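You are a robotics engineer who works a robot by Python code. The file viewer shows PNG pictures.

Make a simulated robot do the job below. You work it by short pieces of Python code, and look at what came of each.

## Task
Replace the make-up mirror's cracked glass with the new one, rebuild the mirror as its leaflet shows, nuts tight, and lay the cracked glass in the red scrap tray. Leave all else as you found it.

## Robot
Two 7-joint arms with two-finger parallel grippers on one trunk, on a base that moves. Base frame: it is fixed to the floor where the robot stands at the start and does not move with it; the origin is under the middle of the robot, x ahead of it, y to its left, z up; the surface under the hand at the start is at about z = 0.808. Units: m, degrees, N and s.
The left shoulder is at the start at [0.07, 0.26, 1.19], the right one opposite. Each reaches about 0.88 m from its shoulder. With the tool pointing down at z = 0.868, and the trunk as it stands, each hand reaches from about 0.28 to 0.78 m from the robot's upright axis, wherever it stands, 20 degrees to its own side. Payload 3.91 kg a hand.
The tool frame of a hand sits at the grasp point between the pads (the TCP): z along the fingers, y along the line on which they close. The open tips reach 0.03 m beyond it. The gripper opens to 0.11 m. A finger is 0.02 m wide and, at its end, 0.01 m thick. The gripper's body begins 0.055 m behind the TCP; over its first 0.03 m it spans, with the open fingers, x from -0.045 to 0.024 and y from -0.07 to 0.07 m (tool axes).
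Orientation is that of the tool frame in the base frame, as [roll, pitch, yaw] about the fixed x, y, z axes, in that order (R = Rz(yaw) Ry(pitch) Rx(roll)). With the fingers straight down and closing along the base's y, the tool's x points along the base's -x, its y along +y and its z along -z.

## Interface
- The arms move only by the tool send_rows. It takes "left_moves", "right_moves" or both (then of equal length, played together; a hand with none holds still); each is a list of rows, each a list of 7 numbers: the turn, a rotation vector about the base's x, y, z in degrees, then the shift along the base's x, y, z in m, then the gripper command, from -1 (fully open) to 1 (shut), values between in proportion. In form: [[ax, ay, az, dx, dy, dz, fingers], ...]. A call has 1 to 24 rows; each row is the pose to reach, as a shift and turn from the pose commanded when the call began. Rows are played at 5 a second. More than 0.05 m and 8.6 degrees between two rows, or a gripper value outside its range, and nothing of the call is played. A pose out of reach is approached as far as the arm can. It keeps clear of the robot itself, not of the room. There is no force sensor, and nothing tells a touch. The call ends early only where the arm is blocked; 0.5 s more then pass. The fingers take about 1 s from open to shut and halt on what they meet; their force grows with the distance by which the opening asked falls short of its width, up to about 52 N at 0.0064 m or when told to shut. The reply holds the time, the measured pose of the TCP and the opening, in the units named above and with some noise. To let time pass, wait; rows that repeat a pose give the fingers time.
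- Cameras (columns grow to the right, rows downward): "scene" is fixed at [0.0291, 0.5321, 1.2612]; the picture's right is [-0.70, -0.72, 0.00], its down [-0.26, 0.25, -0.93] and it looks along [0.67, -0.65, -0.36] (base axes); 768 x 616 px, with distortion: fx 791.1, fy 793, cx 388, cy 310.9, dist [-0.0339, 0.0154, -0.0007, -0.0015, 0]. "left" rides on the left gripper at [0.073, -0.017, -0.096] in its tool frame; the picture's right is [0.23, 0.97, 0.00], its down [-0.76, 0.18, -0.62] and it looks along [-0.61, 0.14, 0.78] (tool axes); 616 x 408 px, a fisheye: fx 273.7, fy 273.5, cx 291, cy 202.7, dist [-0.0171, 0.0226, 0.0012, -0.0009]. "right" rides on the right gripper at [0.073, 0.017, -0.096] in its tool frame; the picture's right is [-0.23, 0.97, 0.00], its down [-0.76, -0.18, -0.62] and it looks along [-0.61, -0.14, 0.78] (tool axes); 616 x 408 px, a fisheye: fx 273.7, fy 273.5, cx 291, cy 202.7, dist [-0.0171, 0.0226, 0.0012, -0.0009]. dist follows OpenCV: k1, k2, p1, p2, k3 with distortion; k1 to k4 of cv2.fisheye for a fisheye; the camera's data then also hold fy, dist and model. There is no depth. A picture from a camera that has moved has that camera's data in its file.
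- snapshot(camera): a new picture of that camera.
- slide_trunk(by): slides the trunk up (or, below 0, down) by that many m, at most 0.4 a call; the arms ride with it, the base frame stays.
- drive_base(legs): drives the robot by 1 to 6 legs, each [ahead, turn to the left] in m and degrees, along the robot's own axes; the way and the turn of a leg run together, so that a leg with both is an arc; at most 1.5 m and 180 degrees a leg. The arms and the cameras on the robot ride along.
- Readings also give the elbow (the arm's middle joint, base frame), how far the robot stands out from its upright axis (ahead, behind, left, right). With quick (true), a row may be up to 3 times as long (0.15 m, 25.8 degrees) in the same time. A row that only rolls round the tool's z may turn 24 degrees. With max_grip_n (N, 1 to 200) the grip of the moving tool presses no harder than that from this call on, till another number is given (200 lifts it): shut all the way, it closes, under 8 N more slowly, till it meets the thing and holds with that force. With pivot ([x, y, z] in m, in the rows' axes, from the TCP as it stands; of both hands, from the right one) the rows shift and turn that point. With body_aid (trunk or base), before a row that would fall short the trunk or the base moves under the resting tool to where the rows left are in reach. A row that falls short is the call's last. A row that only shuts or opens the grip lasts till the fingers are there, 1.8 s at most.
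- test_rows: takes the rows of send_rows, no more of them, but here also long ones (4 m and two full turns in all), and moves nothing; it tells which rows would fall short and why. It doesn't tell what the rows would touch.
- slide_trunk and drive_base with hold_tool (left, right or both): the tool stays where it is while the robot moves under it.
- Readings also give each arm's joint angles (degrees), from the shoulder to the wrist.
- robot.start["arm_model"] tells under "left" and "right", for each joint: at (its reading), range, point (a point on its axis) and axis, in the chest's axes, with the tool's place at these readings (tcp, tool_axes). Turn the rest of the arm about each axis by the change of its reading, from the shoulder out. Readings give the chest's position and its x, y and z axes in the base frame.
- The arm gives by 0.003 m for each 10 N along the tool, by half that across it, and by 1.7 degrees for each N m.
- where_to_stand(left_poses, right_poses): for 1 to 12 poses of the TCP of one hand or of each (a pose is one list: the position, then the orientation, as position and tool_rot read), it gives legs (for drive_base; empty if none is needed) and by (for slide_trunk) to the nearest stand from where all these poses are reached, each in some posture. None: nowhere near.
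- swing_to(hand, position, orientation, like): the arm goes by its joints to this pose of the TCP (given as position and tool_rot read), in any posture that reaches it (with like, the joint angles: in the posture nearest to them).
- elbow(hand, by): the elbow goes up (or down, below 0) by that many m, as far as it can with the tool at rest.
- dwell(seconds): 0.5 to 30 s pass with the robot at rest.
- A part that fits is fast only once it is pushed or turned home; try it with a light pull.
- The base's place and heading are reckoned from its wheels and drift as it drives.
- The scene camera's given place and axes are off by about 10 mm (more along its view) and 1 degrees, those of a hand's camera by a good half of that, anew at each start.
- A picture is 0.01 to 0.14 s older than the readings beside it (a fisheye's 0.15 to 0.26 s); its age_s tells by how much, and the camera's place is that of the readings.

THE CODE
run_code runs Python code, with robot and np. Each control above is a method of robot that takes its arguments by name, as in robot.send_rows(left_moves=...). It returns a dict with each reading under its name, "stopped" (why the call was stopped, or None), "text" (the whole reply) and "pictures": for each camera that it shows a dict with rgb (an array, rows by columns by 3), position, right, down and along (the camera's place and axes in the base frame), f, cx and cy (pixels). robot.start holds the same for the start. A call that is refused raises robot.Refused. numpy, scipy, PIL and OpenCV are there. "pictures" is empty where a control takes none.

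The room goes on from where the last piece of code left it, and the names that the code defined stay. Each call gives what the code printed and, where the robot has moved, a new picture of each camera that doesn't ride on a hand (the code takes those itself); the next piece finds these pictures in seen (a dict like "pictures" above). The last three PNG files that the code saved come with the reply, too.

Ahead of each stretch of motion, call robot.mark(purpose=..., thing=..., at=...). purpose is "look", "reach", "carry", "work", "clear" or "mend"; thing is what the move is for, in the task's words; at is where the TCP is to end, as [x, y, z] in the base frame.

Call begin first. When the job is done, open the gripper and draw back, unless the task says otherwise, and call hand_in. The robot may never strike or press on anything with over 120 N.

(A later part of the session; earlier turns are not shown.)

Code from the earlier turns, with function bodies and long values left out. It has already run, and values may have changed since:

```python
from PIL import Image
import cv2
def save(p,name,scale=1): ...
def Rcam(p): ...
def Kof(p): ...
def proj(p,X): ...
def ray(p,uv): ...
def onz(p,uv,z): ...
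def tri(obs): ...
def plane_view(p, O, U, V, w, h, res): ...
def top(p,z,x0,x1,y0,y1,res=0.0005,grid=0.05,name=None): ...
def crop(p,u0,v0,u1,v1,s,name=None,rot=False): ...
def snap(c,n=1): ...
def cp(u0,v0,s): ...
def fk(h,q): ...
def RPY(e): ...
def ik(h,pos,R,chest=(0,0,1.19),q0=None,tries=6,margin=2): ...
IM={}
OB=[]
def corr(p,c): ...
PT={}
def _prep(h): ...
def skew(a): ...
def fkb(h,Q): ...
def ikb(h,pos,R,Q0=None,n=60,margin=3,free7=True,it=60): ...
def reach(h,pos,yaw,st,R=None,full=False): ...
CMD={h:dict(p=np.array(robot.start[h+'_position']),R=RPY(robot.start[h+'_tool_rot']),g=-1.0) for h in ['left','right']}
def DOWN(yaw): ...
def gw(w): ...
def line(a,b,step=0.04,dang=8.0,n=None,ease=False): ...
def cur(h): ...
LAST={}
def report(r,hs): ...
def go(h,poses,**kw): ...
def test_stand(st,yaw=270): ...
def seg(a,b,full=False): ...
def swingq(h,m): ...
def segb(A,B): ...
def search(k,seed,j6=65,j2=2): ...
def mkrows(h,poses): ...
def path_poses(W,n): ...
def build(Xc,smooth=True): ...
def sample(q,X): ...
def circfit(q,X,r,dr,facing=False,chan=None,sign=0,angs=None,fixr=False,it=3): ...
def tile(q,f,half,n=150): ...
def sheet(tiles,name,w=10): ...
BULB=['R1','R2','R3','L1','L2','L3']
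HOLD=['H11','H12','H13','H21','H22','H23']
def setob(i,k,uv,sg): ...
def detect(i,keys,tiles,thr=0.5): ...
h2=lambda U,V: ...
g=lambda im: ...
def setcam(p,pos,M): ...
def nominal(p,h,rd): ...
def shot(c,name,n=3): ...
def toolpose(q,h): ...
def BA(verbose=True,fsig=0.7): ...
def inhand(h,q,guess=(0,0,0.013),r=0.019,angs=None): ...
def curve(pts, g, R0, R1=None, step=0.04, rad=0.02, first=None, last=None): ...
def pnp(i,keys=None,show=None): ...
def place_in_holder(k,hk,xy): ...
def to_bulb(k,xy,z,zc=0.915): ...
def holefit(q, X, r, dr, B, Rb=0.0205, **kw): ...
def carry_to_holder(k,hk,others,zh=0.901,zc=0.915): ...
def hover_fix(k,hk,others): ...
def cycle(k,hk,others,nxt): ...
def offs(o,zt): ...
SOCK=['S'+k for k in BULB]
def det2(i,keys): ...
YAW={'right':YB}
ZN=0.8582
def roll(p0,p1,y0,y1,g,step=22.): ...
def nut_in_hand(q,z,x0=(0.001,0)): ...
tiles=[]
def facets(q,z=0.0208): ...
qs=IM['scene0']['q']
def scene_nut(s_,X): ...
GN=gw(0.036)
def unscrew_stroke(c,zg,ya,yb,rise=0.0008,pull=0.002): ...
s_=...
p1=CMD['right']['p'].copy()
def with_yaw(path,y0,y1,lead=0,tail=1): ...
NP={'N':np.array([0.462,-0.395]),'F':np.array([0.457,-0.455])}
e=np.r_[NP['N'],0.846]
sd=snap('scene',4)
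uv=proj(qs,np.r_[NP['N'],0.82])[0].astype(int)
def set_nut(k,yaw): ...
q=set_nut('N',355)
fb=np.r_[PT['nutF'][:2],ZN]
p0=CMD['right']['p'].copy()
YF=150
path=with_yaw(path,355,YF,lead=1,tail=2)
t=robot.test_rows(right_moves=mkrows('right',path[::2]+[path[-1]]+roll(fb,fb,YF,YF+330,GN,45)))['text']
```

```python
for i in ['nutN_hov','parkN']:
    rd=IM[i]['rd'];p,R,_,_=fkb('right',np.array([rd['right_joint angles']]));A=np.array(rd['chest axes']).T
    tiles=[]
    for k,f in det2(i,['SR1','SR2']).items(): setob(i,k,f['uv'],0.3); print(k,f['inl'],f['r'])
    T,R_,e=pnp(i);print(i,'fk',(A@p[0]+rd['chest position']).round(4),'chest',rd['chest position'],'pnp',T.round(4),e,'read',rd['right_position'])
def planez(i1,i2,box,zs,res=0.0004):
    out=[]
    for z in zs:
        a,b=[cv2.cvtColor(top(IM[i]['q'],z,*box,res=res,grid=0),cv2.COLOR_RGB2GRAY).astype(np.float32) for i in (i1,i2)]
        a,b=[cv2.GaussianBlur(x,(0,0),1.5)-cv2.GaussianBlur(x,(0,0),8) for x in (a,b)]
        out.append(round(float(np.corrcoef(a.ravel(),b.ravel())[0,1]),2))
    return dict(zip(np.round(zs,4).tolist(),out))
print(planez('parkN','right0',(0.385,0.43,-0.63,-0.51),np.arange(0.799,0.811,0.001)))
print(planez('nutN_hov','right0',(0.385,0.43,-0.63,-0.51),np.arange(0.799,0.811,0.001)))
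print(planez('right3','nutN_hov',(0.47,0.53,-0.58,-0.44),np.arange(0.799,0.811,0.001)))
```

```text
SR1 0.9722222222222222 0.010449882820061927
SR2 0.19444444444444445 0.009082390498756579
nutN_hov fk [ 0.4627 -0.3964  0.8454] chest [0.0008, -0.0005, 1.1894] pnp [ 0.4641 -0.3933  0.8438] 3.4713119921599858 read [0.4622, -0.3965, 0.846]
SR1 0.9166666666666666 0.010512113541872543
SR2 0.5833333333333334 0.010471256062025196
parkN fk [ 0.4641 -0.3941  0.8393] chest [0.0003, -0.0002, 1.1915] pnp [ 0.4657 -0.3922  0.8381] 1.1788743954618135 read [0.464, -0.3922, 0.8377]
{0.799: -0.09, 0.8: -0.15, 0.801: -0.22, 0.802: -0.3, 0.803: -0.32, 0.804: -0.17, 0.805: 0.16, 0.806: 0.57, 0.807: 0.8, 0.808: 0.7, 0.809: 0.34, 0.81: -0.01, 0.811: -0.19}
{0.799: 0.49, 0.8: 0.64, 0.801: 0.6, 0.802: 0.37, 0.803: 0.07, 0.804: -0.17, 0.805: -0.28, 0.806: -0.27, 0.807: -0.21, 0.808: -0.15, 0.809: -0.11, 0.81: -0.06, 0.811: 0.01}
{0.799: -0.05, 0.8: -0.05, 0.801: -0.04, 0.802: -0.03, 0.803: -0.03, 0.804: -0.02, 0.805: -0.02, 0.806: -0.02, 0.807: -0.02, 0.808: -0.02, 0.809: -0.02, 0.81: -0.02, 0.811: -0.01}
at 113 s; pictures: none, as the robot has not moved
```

```python
OB[:]=[o for o in OB if not(o[0] in('nutN_hov','parkN') and o[1]=='SR2')]
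for i in ['nutN_hov','parkN']:
    T,R_,e=pnp(i);print(i,T.round(4),e)
    print(planez(i,'right0',(0.385,0.43,-0.63,-0.51),np.arange(0.799,0.811,0.001)))
print(planez('nN2','right0',(0.385,0.43,-0.59,-0.51),np.arange(0.799,0.811,0.001)))
for i,uv in [('gR2',h2(303,356)),('right4',h2(360,191))]: print(i,PT['brd'])
```

```text
nutN_hov [ 0.4654 -0.3959  0.8466] 2.0180036934654613
{0.799: -0.13, 0.8: -0.19, 0.801: -0.27, 0.802: -0.34, 0.803: -0.35, 0.804: -0.2, 0.805: 0.12, 0.806: 0.53, 0.807: 0.82, 0.808: 0.85, 0.809: 0.6, 0.81: 0.24, 0.811: -0.06}
parkN [ 0.4655 -0.392   0.8379] 1.222880563144859
{0.799: -0.12, 0.8: -0.18, 0.801: -0.26, 0.802: -0.32, 0.803: -0.25, 0.804: 0.0, 0.805: 0.39, 0.806: 0.73, 0.807: 0.78, 0.808: 0.52, 0.809: 0.13, 0.81: -0.14, 0.811: -0.22}
{0.799: -0.07, 0.8: -0.02, 0.801: 0.13, 0.802: 0.25, 0.803: 0.19, 0.804: 0.0, 0.805: -0.15, 0.806: -0.12, 0.807: 0.13, 0.808: 0.28, 0.809: 0.14, 0.81: -0.06, 0.811: -0.09}
gR2 [ 0.65236225 -0.35596621  0.8040721 ]
right4 [ 0.65236225 -0.35596621  0.8040721 ]
at 113 s; pictures: none, as the robot has not moved
```

```python
OB[:]=[o for o in OB if o[0] not in('nutN_hov','parkN')]
shot('scene','scene3',5);tiles=[]
a=det2('scene2',SOCK);b=det2('scene3',SOCK)
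print({k:((b[k]['X']-a[k]['X'])*1000).round(1).tolist() for k in SOCK})
robot.mark(purpose='reach',thing='nut',at=fb.tolist())
r=go('right',path,quick=True);YAW['right']=YF;print([l for l in r['text'].split('\n') if 'allow' in l])
q=shot('right','nF0',3);tiles=[];print(nut_in_hand(q,0.0208));save(q,'a.png',2)
```

```text
{'SR1': [-0.3, 0.4, 0.0], 'SR2': [-0.3, 0.3, 0.0], 'SR3': [-0.2, 0.0, 0.0], 'SL1': [-0.1, 0.3, 0.0], 'SL2': [-0.1, 0.1, 0.0], 'SL3': [-0.1, 0.1, 0.0]}
right t=115.9 pos [ 0.6867 -0.2033  0.8584] err mm [-1.2  1.2  0.2] rot err [-0.17  0.1   0.1 ] w 0.0357 q [89.2, 0.5, -123.1, 27.8, -72.4, 28.4, 152.0] 
["right joints allow a turn about the tool's z of: [30.0, -350.0]"]
(array([-0.0014, -0.0012,  0.0208]), np.float64(3.16), np.float64(1.0), array([-0.0012, -0.0007,  0.0208]))
at 116 s; pictures: scene, a.png
```

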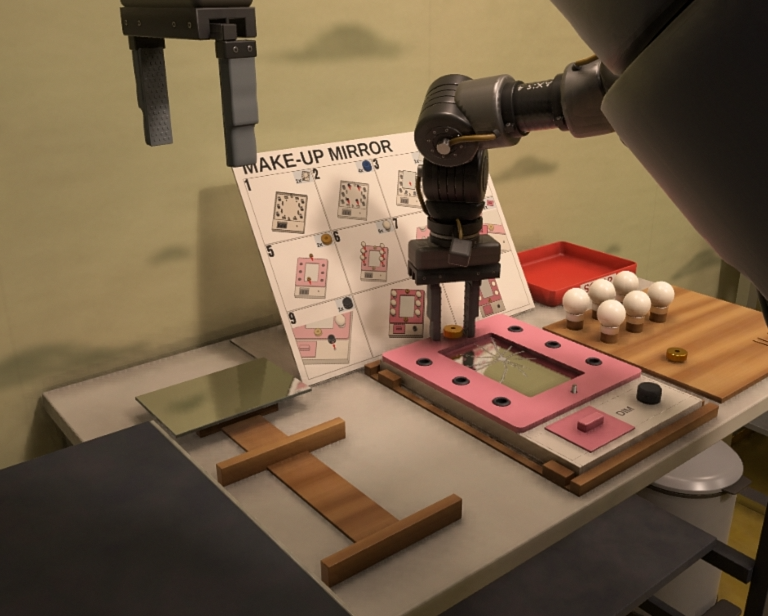

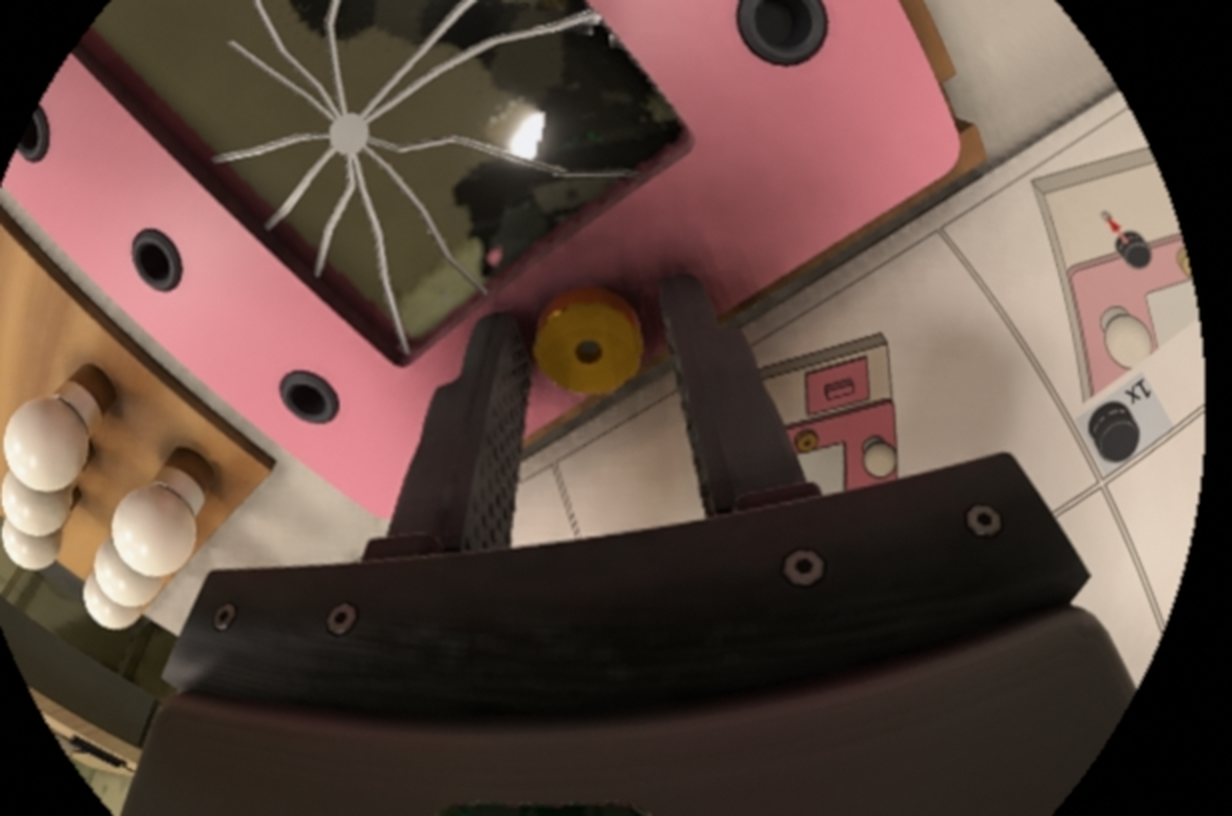

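```python
o=nut_in_hand(q,0.0208)[0];cF=fb[:2]+(DOWN(YF)@np.r_[o[:2],0])[:2]*0.8;print(cF)
hF0=scene_nut(IM['scene3']['p'],PT['nutF'])[1][2];print(hF0)
robot.mark(purpose='work',thing='nut',at=[*cF,ZN])
a=np.r_[cF,ZN]
go('right',[(a,DOWN(YF),GN),(a,DOWN(YF),1.0)],max_grip_n=200)
r=go('right',roll(a,a+[0,0,0.0009],YF,466,1.0,23.8));YAW['right']=466
s_=snap('scene',3);print(scene_nut(s_,PT['nutF']+[0,0,0.001]));ims_=[crop(s_,423,295,483,355,6)]
def unscrew_stroke(c,zg,ya,yb,rise=0.0009,pull=0.0):
    p0,R0,_=cur('right');yc=YAW['right'];a=np.r_[c[:2],zg]
    go('right',[(np.r_[p0[:2],zg],R0,GN)]+roll(np.r_[p0[:2],zg],a,yc,ya,GN,23.8)+[(a,DOWN(ya),1.0)]);YAW['right']=ya
    rows=roll(a,a+[0,0,rise],ya,yb,1.0,23.8)
    rows=[(p+[0,0,pull*np.clip((i-len(rows)+5)/4,0,1)],R,g) for i,(p,R,g) in enumerate(rows)]
    r=go('right',rows);YAW['right']=yb
    s_=snap('scene',3);q=shot('right','tmpn',3);return s_,q
s_,q=unscrew_stroke(cF,ZN+0.0006,138,466);print(scene_nut(s_,PT['nutF']+[0,0,0.002]),nut_in_hand(q,0.0208));ims_.append(crop(s_,423,295,483,355,6))
Image.fromarray(np.hstack(ims_)).save('c.png');save(q,'a.png',2)
```

```text
[ 0.688424   -0.20587312]
0.8378
right t=116.5 pos [ 0.6885 -0.2049  0.8578] err mm [ 0.1  1.  -0.4] rot err [-0.12  0.19  0.1 ] w 0.0247 q [89.2, 0.3, -123.8, 27.2, -72.3, 29.3, 151.7] 
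right t=119.8 pos [ 0.688  -0.2059  0.8589] err mm [-0.4 -0.  -0.2] rot err [-0.   0.   0.3] w 0.0247 q [94.7, 2.2, -139.9, 42.6, -55.0, 38.1, -145.7] 
(array([452.8, 327. ]), array([ 0.6884, -0.2041,  0.8387]))
right t=123.9 pos [ 0.6883 -0.2064  0.8583] err mm [-0.1 -0.5 -0.5] rot err [ 0.13  0.15 -0.4 ] w 0.0244 q [87.0, -2.7, -122.5, 17.3, -76.1, 29.8, 156.9] 
right t=127.2 pos [ 0.6875 -0.2068  0.8597] err mm [-0.9 -0.9  0. ] rot err [-0.06  0.19  0.2 ] w 0.0243 q [94.9, 2.5, -138.8, 42.7, -56.2, 37.4, -146.5] 
(array([452.8, 326.4]), array([ 0.6884, -0.2041,  0.8395])) (array([-0.0007, -0.0002,  0.0208]), np.float64(3.22), np.float64(0.99), array([-0.0002, -0.0003,  0.0208]))
at 127 s; pictures: scene, c.png, a.png
```

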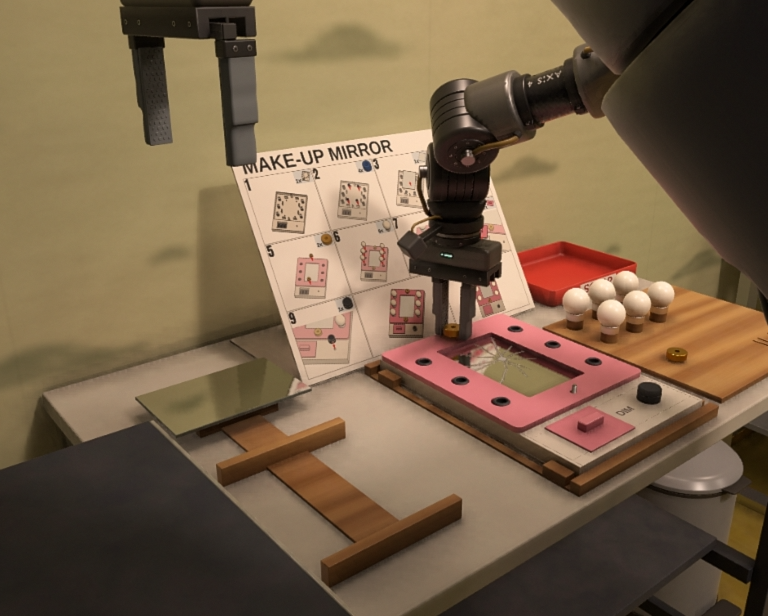

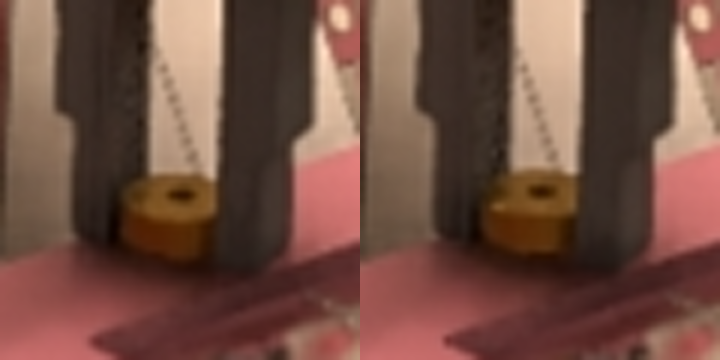

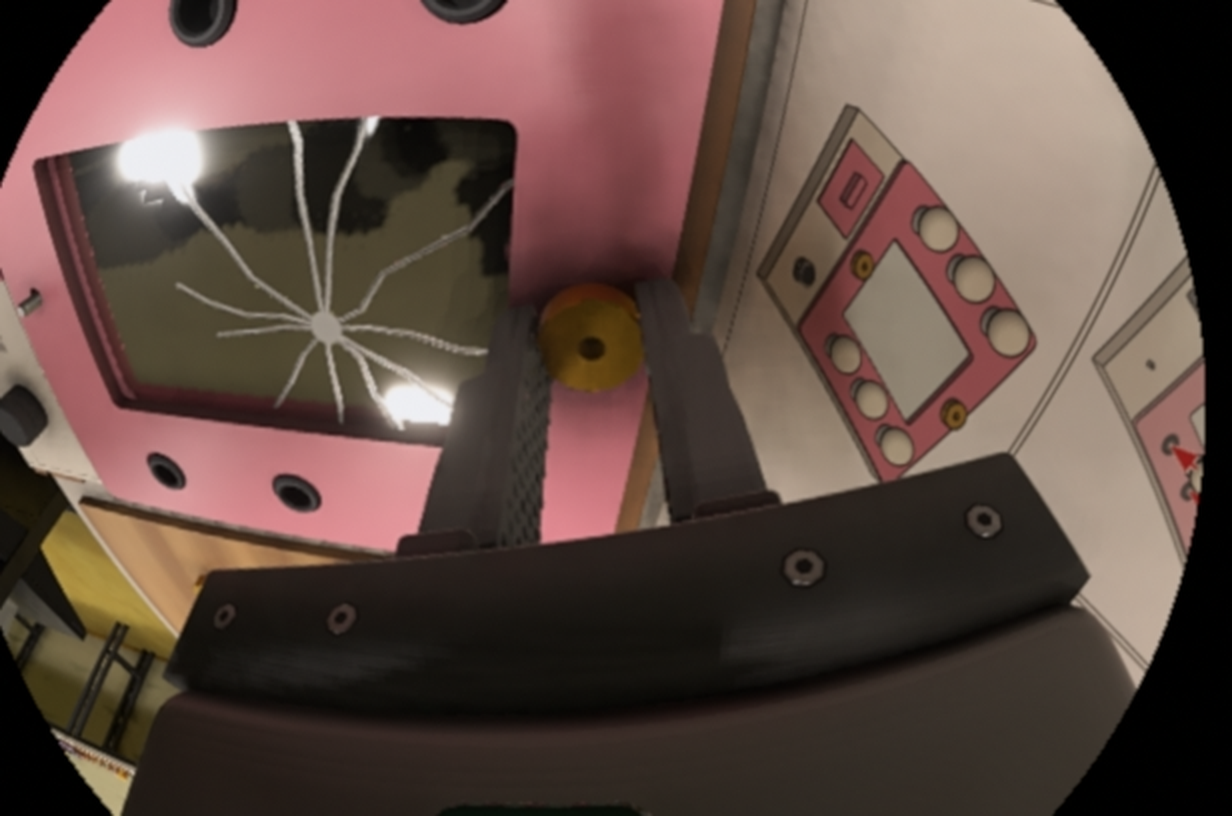

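```python
ims_=[];cF=cF+[0.0002,0.0003]
for k,(zg,ya,yb,pl) in enumerate([(0.0015,144,484,0),(0.0024,144,484,0),(0.0033,266,470,0.003)]):
    s_,q=unscrew_stroke(cF,ZN+zg,ya,yb,rise=0.0009*(yb-ya)/335,pull=pl)
    print(scene_nut(s_,PT['nutF']+[0,0,zg+0.0012+pl*.5]),nut_in_hand(q,0.0208)[0]);ims_.append(crop(s_,423,295,483,355,7))
Image.fromarray(np.hstack(ims_)).save('c.png')
```

```text
right t=131.3 pos [ 0.6882 -0.2055  0.8601] err mm [-0.4  0.1  0.4] rot err [ 0.26  0.18 -0.2 ] w 0.0243 q [87.8, -1.8, -122.1, 19.9, -75.8, 29.3, 152.2] 
right t=134.8 pos [ 0.6887 -0.2057  0.8604] err mm [ 0.1 -0.1 -0.2] rot err [-0.11  0.17  0.2 ] w 0.0242 q [95.8, 2.3, -141.3, 44.3, -53.4, 38.8, -161.7] 
(array([452.8, 325.8]), array([ 0.6884, -0.2041,  0.8404])) [-0.0004 -0.0003  0.0208]
right t=139.1 pos [ 0.689  -0.2053  0.86  ] err mm [ 0.4  0.3 -0.6] rot err [-0.18  0.26 -0.1 ] w 0.0244 q [87.6, -2.7, -123.9, 18.6, -75.7, 30.8, 152.1] 
right t=142.6 pos [ 0.6874 -0.2061  0.861 ] err mm [-1.2 -0.5 -0.5] rot err [-0.03  0.22  0.2 ] w 0.0241 q [96.8, 2.4, -142.2, 45.6, -52.4, 39.4, -160.5] 
(array([452.8, 325.2]), array([ 0.6885, -0.204 ,  0.8411])) [-0.0014 -0.0003  0.0208]
right t=145.9 pos [ 0.687  -0.2065  0.861 ] err mm [-1.6 -0.9 -0.5] rot err [ 0.01  0.2  -0.1 ] w 0.0246 q [89.5, 0.4, -122.9, 26.8, -73.5, 28.9, 34.9] 
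right t=148.2 pos [ 0.6892 -0.2043  0.8659] err mm [0.6 1.3 0.9] rot err [0.32 0.01 0.3 ] w 0.0246 q [96.6, 2.8, -139.7, 44.8, -54.9, 38.2, -148.9] 
(array([452.2, 321.6]), array([ 0.6892, -0.2034,  0.8463])) [ 0.001  -0.0004  0.0208]
at 148 s; pictures: scene, c.png
```

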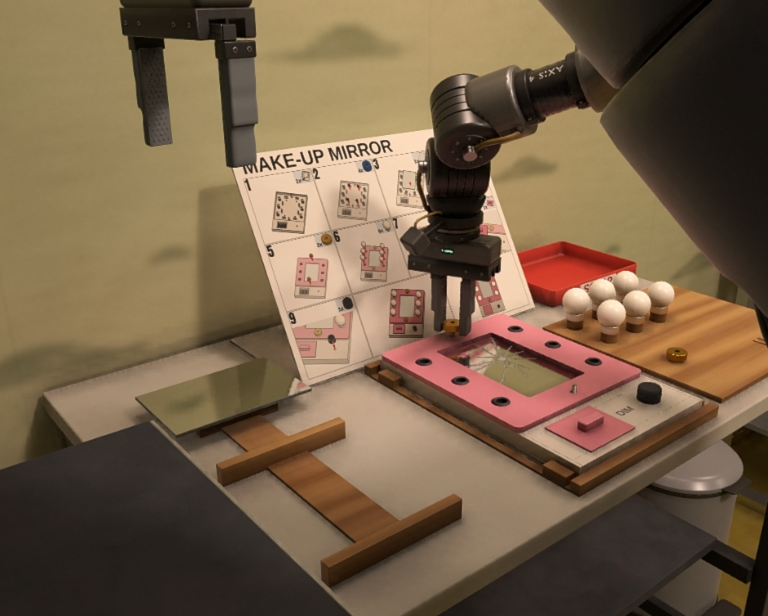

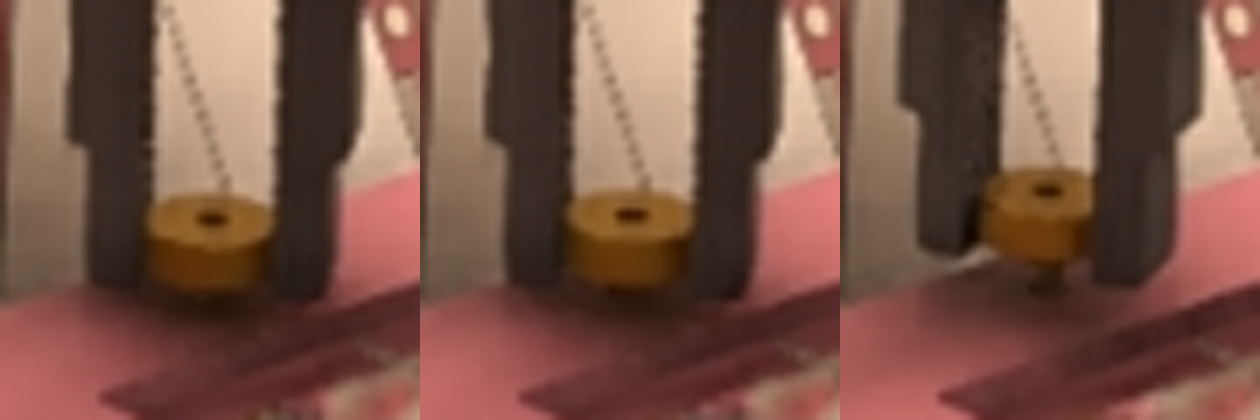

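```python
p0=CMD['right']['p'].copy();e=np.r_[NP['F'],0.8380]
path=[(p0+[0,0,0.008],None,1.0)]+curve([p0+[0,0,0.008],np.r_[p0[:2],0.90],[0.50,-0.31,0.905],np.r_[e[:2],0.90],e+[0,0,0.012]],1.0,DOWN(0),step=0.045,rad=0.012)+[(e+[0,0,0.004],None,1.0),(e,None,1.0)]
path=with_yaw(path,470,355.3,lead=1,tail=3);print(len(path),robot.test_rows(right_moves=mkrows('right',path))['text'])
print(np.array([p for p,_,_ in path]).round(3).tolist())
robot.mark(purpose='carry',thing='nut',at=e.tolist())
r=go('right',path+[(e,DOWN(355.3),1.0),(e,DOWN(355.3),GN)],quick=True);YAW['right']=355.3
q=shot('right','parkF',3);tiles=[];print(nut_in_hand(q,0.0208))
top(IM['right1']['q'],0.83,0.64,0.92,-0.73,-0.39,0.0003,grid=0.02,name='a.png')
top(IM['right1']['q'],0.8257,0.43,0.74,-0.35,-0.04,0.0003,grid=0.02,name='b.png')
top(IM['left1']['q'],0.8185,0.40,0.88,-0.05,0.30,0.0005,grid=0.02,name='c.png')
```

```text
15 every row is in reach
[[0.689, -0.206, 0.873], [0.681, -0.21, 0.898], [0.655, -0.224, 0.901], [0.625, -0.241, 0.902], [0.592, -0.259, 0.903], [0.556, -0.279, 0.904], [0.519, -0.3, 0.905], [0.494, -0.332, 0.904], [0.482, -0.371, 0.903], [0.471, -0.407, 0.902], [0.461, -0.44, 0.9], [0.457, -0.455, 0.879], [0.457, -0.455, 0.85], [0.457, -0.455, 0.842], [0.457, -0.455, 0.838]]
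right t=152.1 pos [ 0.4563 -0.455   0.8382] err mm [-0.7  0.   0.2] rot err [ 0.02  0.2  -0.  ] w 0.0359 q [98.3, 60.7, -119.5, 103.8, -67.4, -1.2, -43.5] 
(array([-0.0015, -0.    ,  0.0208]), np.float64(3.07), np.float64(1.0), array([-0.0011,  0.0001,  0.0208]))
at 152 s; pictures: scene, a.png, b.png, c.png
```

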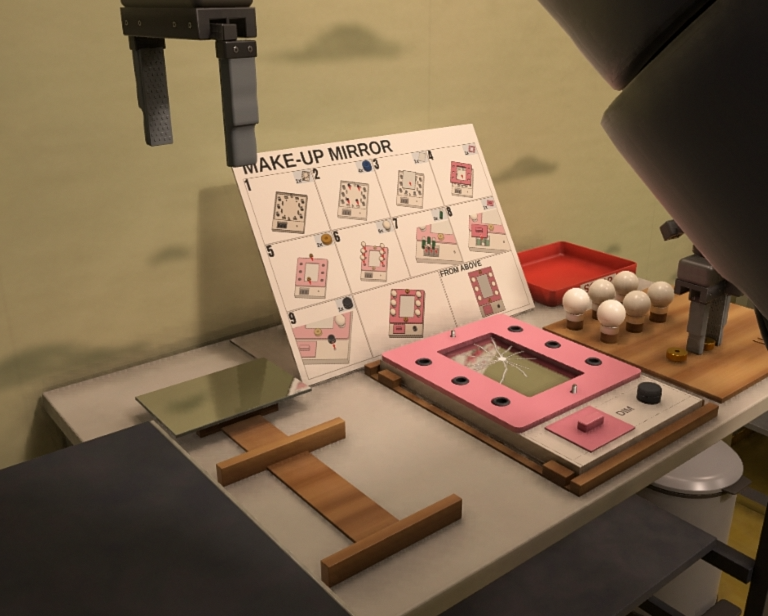

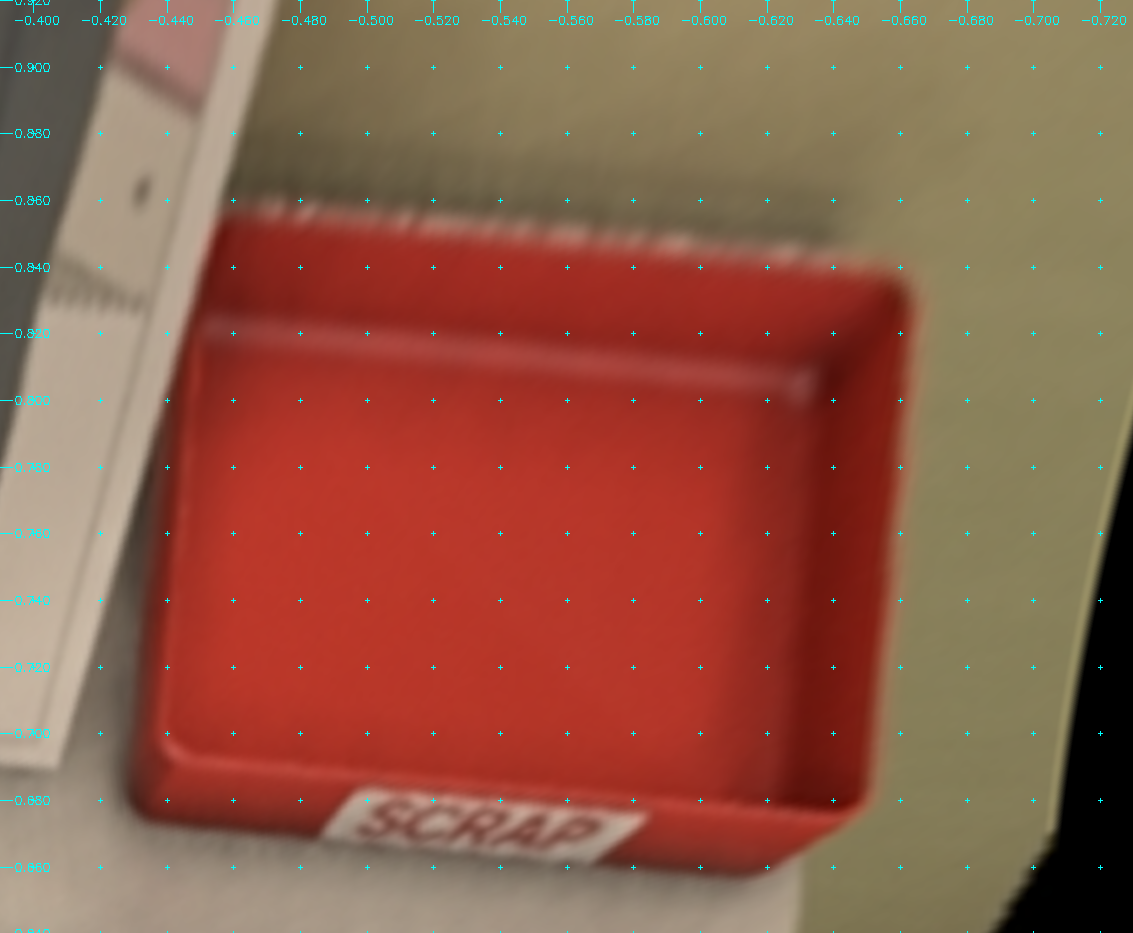

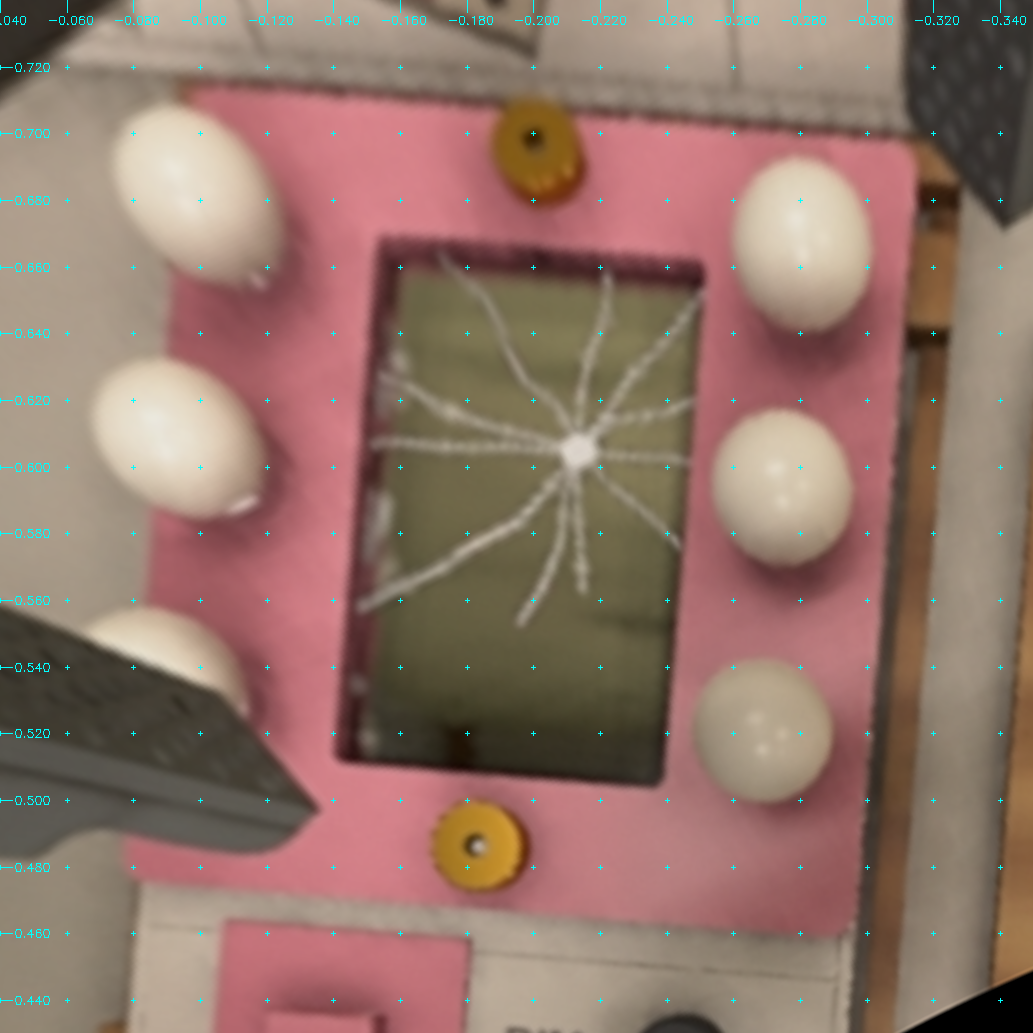

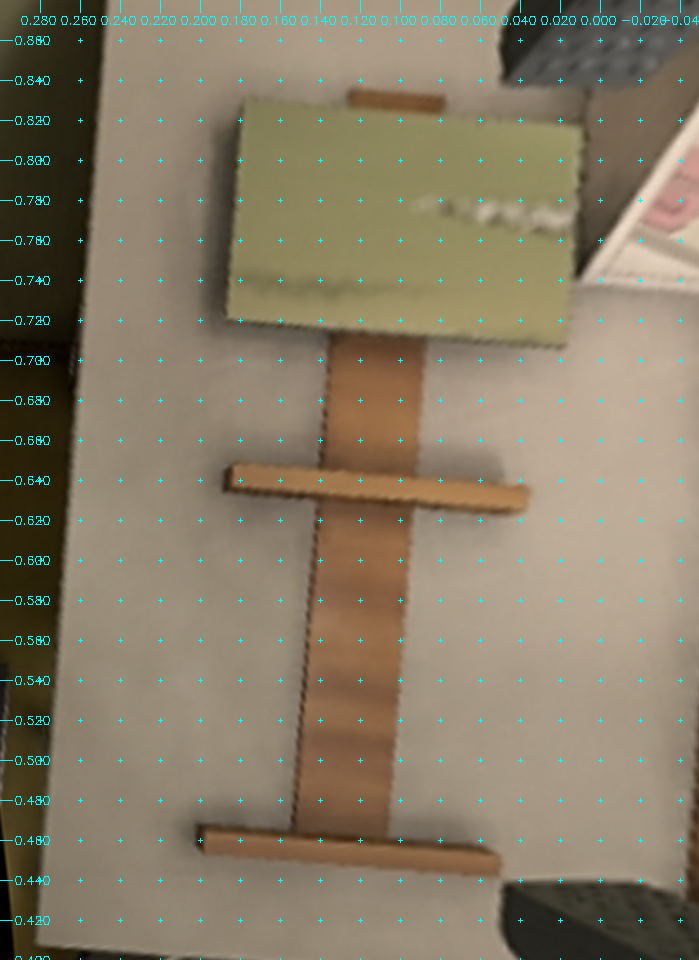

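```python
TH=-4.72;ex=RPY([0,0,TH])[:,0];ey=RPY([0,0,TH])[:,1];C=np.array([0.5869,-0.1959,0]);CR=np.array([0.5445,0.119,0])
Z=lambda z:np.array([0,0,z])
TT={'R tray':('right',np.array([0.765,-0.55,0.836])),'R trayhi':('right',np.array([0.765,-0.55,0.90])),'R nutN':('right',np.array([0.485,-0.188,0.858])),'R L1':('right',np.array([0.528,-0.109,0.90])),'R park':('right',np.array([0.462,-0.395,0.88])),
'L new':('left',np.array([0.769,0.101,0.84])),'L ctr':('left',C+Z(0.84)),'L ctrhi':('left',C+Z(0.9)),'L rail':('left',C+0.0795*ey+Z(0.85)),'L rack':('left',CR+0.0795*ey+Z(0.86))}
T2={'R new':('right',np.array([0.769,0.101,0.84])),'R rack':('right',CR-0.0795*ey+Z(0.86))}
def slack(h,pos,st):
    bx,by,th,cz=st;Rb=RPY([0,0,th]);p=Rb.T@(pos-[bx,by,cz]);R=DOWN(180)
    sg=1 if h=='left' else -1
    Q0=np.array([[105,15,-125,80,-60,15,120],[95,-10,-130,40,-60,30,120],[100,50,-120,110,-65,0,120]],float)
    for m in (12,9,6,3,1):
        err,Q,pt=ikb(h,p,R,Q0=Q0,margin=m,it=30)
        if err.min()<0.5: return m
    return -int(err.min()+1)
print(list(TT),list(T2))
for st in [(x,y,th,cz) for cz in (1.19,1.14) for x,y,th in [(0.12,-0.01,-10),(0.15,-0.01,-8),(0.15,-0.015,-12),(0.17,-0.02,-14),(0.14,-0.03,-10),(0.14,-0.05,-6),(0.12,-0.06,-5),(0.08,0.015,18),(0.1,0.01,12)]]:
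    print(st,[slack(*v,st) for v in TT.values()],[slack(*v,st) for v in T2.values()])
```

```text
['R tray', 'R trayhi', 'R nutN', 'R L1', 'R park', 'L new', 'L ctr', 'L ctrhi', 'L rail', 'L rack'] ['R new', 'R rack']
(0.12, -0.01, -10, 1.19) [-47, -44, 12, 12, 12, 12, 3, 3, 12, 12] [-131, 3]
(0.15, -0.01, -8, 1.19) [-6, -2, 12, 12, 6, 12, 3, 3, 12, 9] [-155, 6]
(0.15, -0.015, -12, 1.19) [-23, -19, 12, 12, 9, 12, 6, 9, 12, 3] [-142, 1]
(0.17, -0.02, -14, 1.19) [-10, -3, 12, 12, 9, 12, 9, 9, 12, -2] [-167, -10]
(0.14, -0.03, -10, 1.19) [-17, -14, 12, 12, 9, 12, 6, 9, 12, 9] [-136, 1]
(0.14, -0.05, -6, 1.19) [9, 12, 12, 12, 6, 12, 6, 6, 12, 12] [-125, 1]
(0.12, -0.06, -5, 1.19) [-2, 3, 12, 12, 6, 12, 6, 6, 12, 12] [-130, 1]
(0.08, 0.015, 18, 1.19) [6, 3, 1, 9, 6, -80, -211, -169, -118, 12] [12, 12]
(0.1, 0.01, 12, 1.19) [12, 12, 3, 12, 3, -34, -149, -114, -61, 12] [-3, 12]
(0.12, -0.01, -10, 1.14) [-44, -46, 12, 12, 12, 12, 3, 6, 12, 9] [-129, 3]
(0.15, -0.01, -8, 1.14) [-2, -3, 9, 12, 3, 12, 3, 3, 12, 3] [-134, 6]
(0.15, -0.015, -12, 1.14) [-19, -22, 12, 12, 6, 12, 9, 9, 12, 1] [-134, 1]
(0.17, -0.02, -14, 1.14) [-4, -5, 9, 12, 6, 12, 9, 12, 12, -19] [-138, -9]
(0.14, -0.03, -10, 1.14) [-12, -14, 12, 12, 6, 12, 9, 9, 12, 3] [-137, 1]
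(0.14, -0.05, -6, 1.14) [12, 9, 9, 12, 3, 12, 6, 6, 12, 6] [-116, 1]
(0.12, -0.06, -5, 1.14) [3, 1, 12, 12, 3, 12, 6, 6, 12, 12] [-127, 1]
(0.08, 0.015, 18, 1.14) [3, -3, -12, 6, 3, -76, -172, -156, -101, 12] [12, 12]
(0.1, 0.01, 12, 1.14) [12, 6, -6, 9, -17, -29, -114, -114, -60, 12] [3, 12]
at 152 s; pictures: none, as the robot has not moved
```

```python
st=(0.137,-0.06,-6,1.19);print([slack(*v,st) for v in TT.values()])
p0=CMD['right']['p'].copy();e=np.array([0.45,-0.29,1.0])
robot.mark(purpose='clear',thing='nut',at=e.tolist())
r=go('right',curve([p0,np.r_[p0[:2],0.90],e],(GN,-1.0),DOWN(355.3),DOWN(361.3),step=0.045,rad=0.02) if False else
 [(p0+[0,0,0.02],DOWN(355.3),GN)]+curve([p0+[0,0,0.02],np.r_[p0[:2],0.93],e],(GN,-1.0),DOWN(355.3),DOWN(361.3),step=0.045,rad=0.03));YAW['right']=361.3
shot('right','preDrive',3);shot('scene','scene4',5)
x0,y0,t0=r['robot x, y, heading'];dx,dy=st[0]-x0,st[1]-y0;a=np.degrees(np.arctan2(dy,dx))
legs=[[0,a-t0],[float(np.hypot(dx,dy)),0],[0,st[2]-a]];print(legs)
robot.mark(purpose='reach',thing='frame',at=[0.736,0.088,1.17])
r=robot.drive_base(legs=legs);print(r['text']);LAST.update({k:v for k,v in r.items() if k not in('pictures','text')})
ql=shot('left','l_d1',4);qr=shot('right','r_d1',4);save(ql,'a.png',2);save(qr,'b.png',2)
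```

```text
[12, 12, 12, 12, 6, 12, 6, 9, 12, 12]
right t=154.3 pos [ 0.4498 -0.291   0.9997] err mm [-0.2 -1.  -0.3] rot err [-0.1 -0.  -0. ] w 0.11 q [120.9, 41.7, -118.1, 122.8, -72.3, 15.4, -13.4] 
[[0, np.float64(-22.837360963156144)], [0.14995492656128376, 0], [0, np.float64(16.837360963156144)]]
time_s: 158.4
left_position: [0.7335, 0.0919, 1.1699]
left_tool_rot: [180.0, 0.1, 83.9]
left_gripper_width: 0.11
left_joint angles: [136.6, 12.3, -134.2, 79.4, -68.9, 49.9, 58.3]
left_elbow: [0.5091, 0.2231, 1.4385]
right_position: [0.5533, -0.3934, 0.9993]
right_tool_rot: [179.9, 0.0, -4.8]
right_gripper_width: 0.11
right_joint angles: [120.8, 41.8, -118.0, 122.8, -72.4, 15.4, -13.5]
right_elbow: [0.4193, -0.5785, 1.324]
trunk travel left (down, up): [-0.693, 0.247]
robot x, y, heading: [0.1355, -0.056, -5.8]
stands out: [0.649, 0.284, 0.399, 0.57]
chest position: [0.1365, -0.0572, 1.1827]
chest axes: [[0.9944, -0.1053, -0.0003], [0.1053, 0.9944, 0.0007], [0.0002, -0.0007, 1.0]]
at 158 s; pictures: scene, a.png, b.png
```

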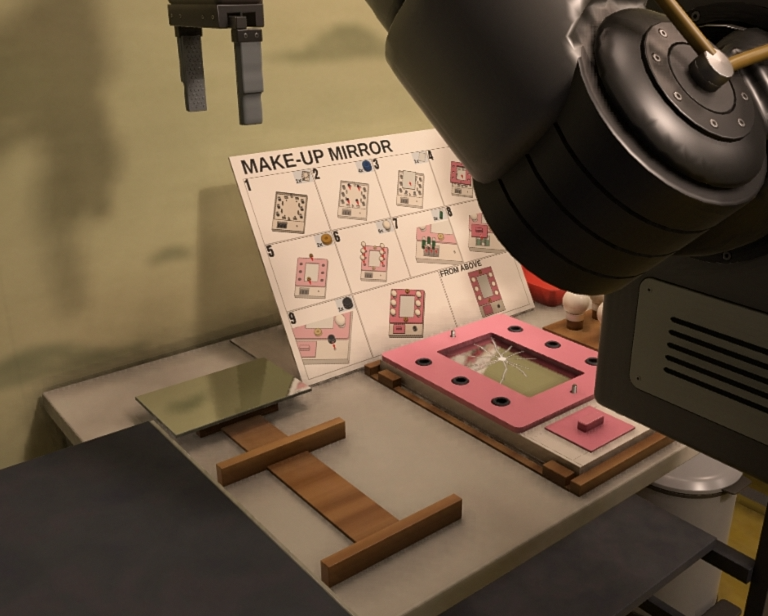

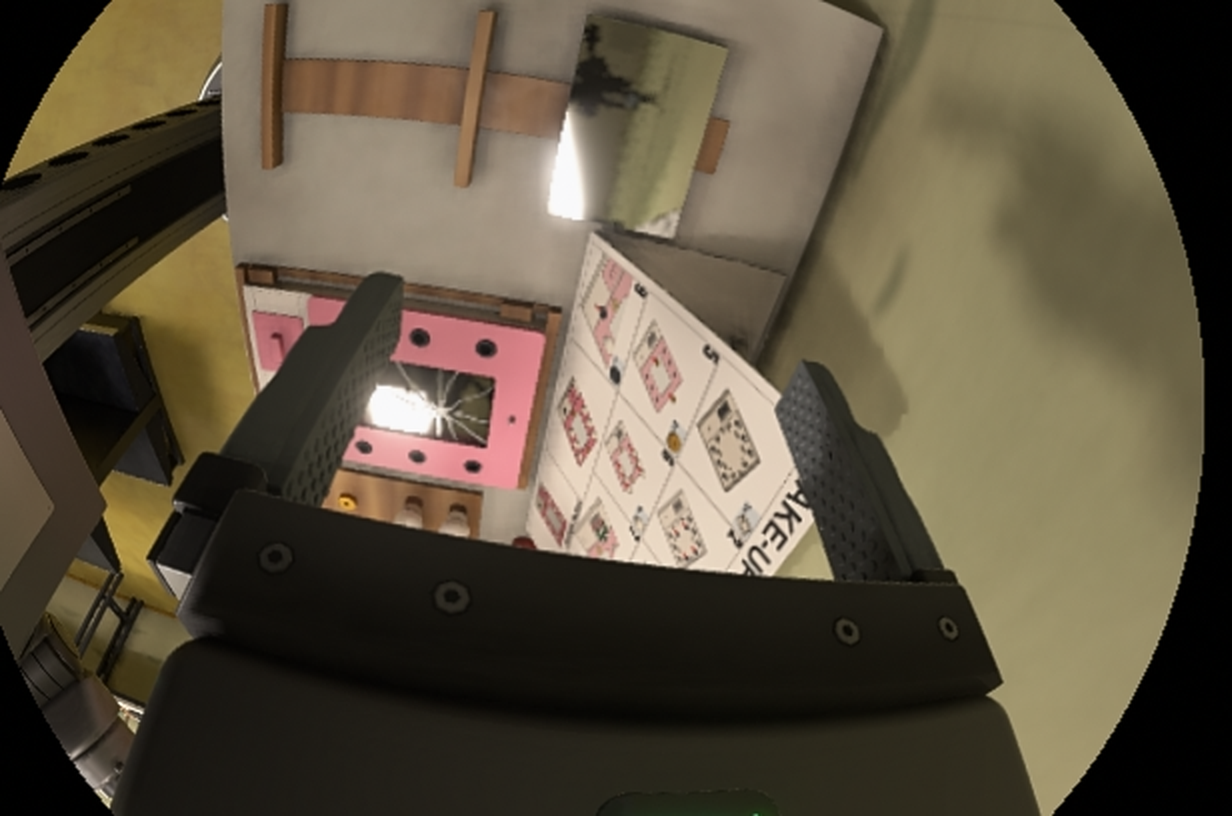

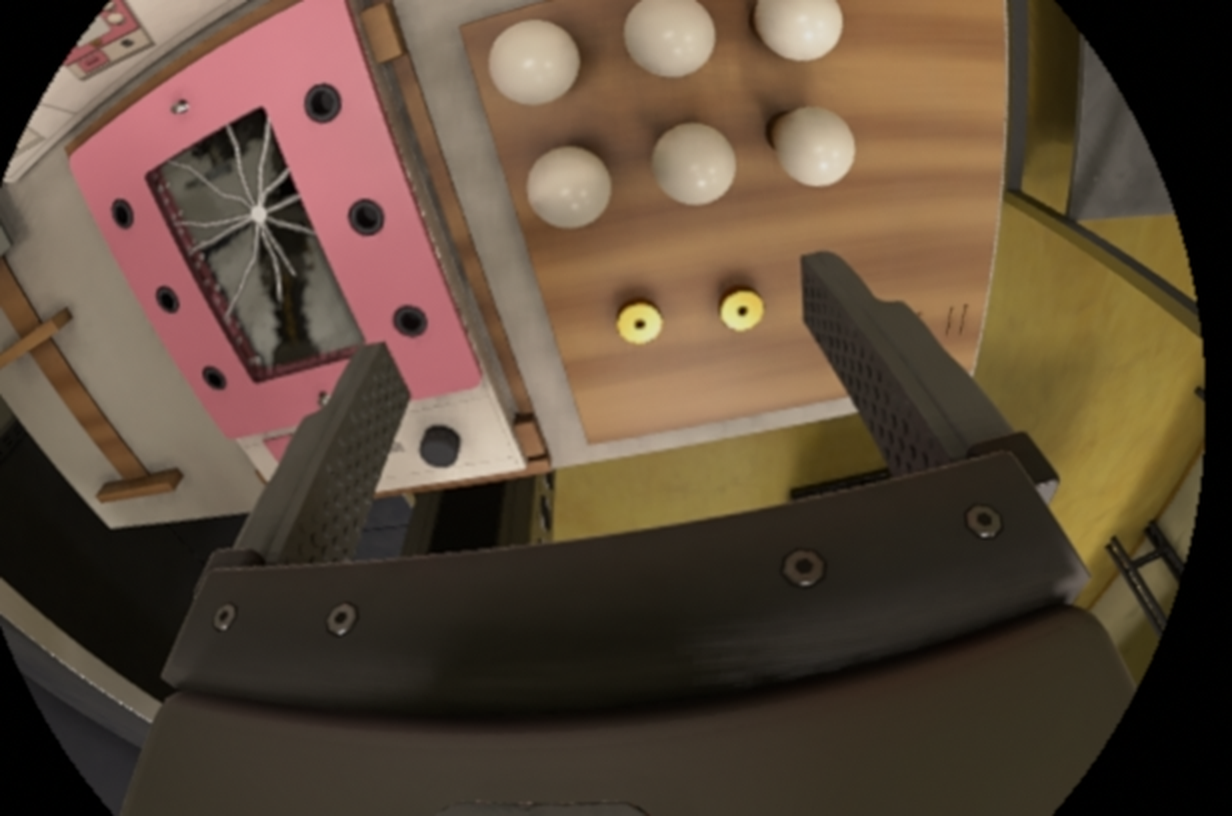

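```python
CMD['left']=dict(p=np.array([0.7342,0.0913,1.17]),R=DOWN(83.95),g=-1.0);CMD['right']=dict(p=np.array([0.5529,-0.3929,1.0]),R=DOWN(355.25),g=-1.0);YAW.update(left=83.95,right=355.25)
BH=['B'+k for k in HOLD]
for k in HOLD: PT['B'+k]=PT[k]+[0,0,0.028]
PT['pN']=np.array([0.4635,-0.3945,0.8172]);PT['pF']=np.array([0.4555,-0.455,0.8172])
def det2(i,keys,dr=1.0):
    q=IM[i]['q'];out={}
    for k in keys:
        if k in SOCK: f=circfit(q,PT[k],0.0105,0.003*dr,chan=[1,0,0],sign=1);h=0.018
        elif k.startswith('nut') or k in('pN','pF'): f=circfit(q,PT[k],0.003,0.0025*min(dr,1.15),chan=[1,1,-1],sign=1);h=0.018
        elif k=='crack': f=circfit(q,PT[k],0.0053,0.003*dr,chan=[0,0,1],sign=-1);h=0.012
        elif k in BULB or k in BH: f=circfit(q,PT[k],0.019,0.004*dr,facing=True);h=0.03
        elif k in HOLD: f=circfit(q,PT[k],0.007,0.003*dr,chan=[1,1,1],sign=1);h=0.016
        t=tile(q,f,h);cv2.putText(t,f"{i} {k}",(2,10),0,0.35,(255,255,255),1);cv2.putText(t,"%.2f r%.1f"%(f['inl'],f['rs']*1000),(2,145),0,0.4,(0,255,0),1);tiles.append(t);out[k]=f
    return out
tiles=[];D2={}
for i,ks in {'preDrive':SOCK+['pN','pF','BH11'],'r_d1':SOCK+['crack','pN','pF']+BH[:4],'l_d1':['SL2','SL3','SR1','SR2','SR3'],'hovH11':['BH12','BH13','BH22','BH23'],'scene4':SOCK+['BH21','BH11','BH12','BH13']}.items():
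    D2[i]=det2(i,ks,dr=2.0 if 'd1' in i else 1.2)
    print(i,{k:((f['X']-PT[k])*1000)[:2].round(1).tolist() for k,f in D2[i].items()})
sheet(tiles,'a.png',10);save(IM['preDrive']['q'],'b.png',2);crop(ql,110,0,380,140,5.5,'c.png')
```

```text
preDrive {'SR1': [-2.8, -1.5], 'SR2': [-0.1, -1.1], 'SR3': [-0.5, 0.0], 'SL1': [-1.2, -1.8], 'SL2': [-2.4, -1.4], 'SL3': [0.7, -1.1], 'pN': [-0.1, -1.1], 'pF': [-0.7, -0.5], 'BH11': [-0.1, -3.1]}
r_d1 {'SR1': [-3.5, -1.1], 'SR2': [-3.5, -1.5], 'SR3': [-3.5, -2.3], 'SL1': [-0.8, -2.4], 'SL2': [-2.7, -1.5], 'SL3': [-2.9, -2.2], 'crack': [-2.9, -2.5], 'pN': [-1.0, -1.0], 'pF': [-1.8, -0.4], 'BH11': [-2.3, -2.3], 'BH12': [-2.8, -1.4], 'BH13': [-2.5, -1.7], 'BH21': [-2.8, -1.9]}
l_d1 {'SL2': [-3.1, -0.3], 'SL3': [-3.1, -0.7], 'SR1': [-3.9, 0.0], 'SR2': [-4.7, 1.0], 'SR3': [-4.2, 0.1]}
hovH11 {'BH12': [-0.3, 0.6], 'BH13': [0.2, 0.1], 'BH22': [-0.4, 0.4], 'BH23': [0.1, 0.5]}
scene4 {'SR1': [0.3, -0.6], 'SR2': [-0.1, -0.1], 'SR3': [0.1, 0.1], 'SL1': [1.1, 0.9], 'SL2': [1.1, -0.5], 'SL3': [1.1, -0.4], 'BH21': [0.7, 1.3], 'BH11': [0.3, 0.8], 'BH12': [0.0, 0.7], 'BH13': [0.2, 0.6]}
at 158 s; pictures: a.png, b.png, c.png
```

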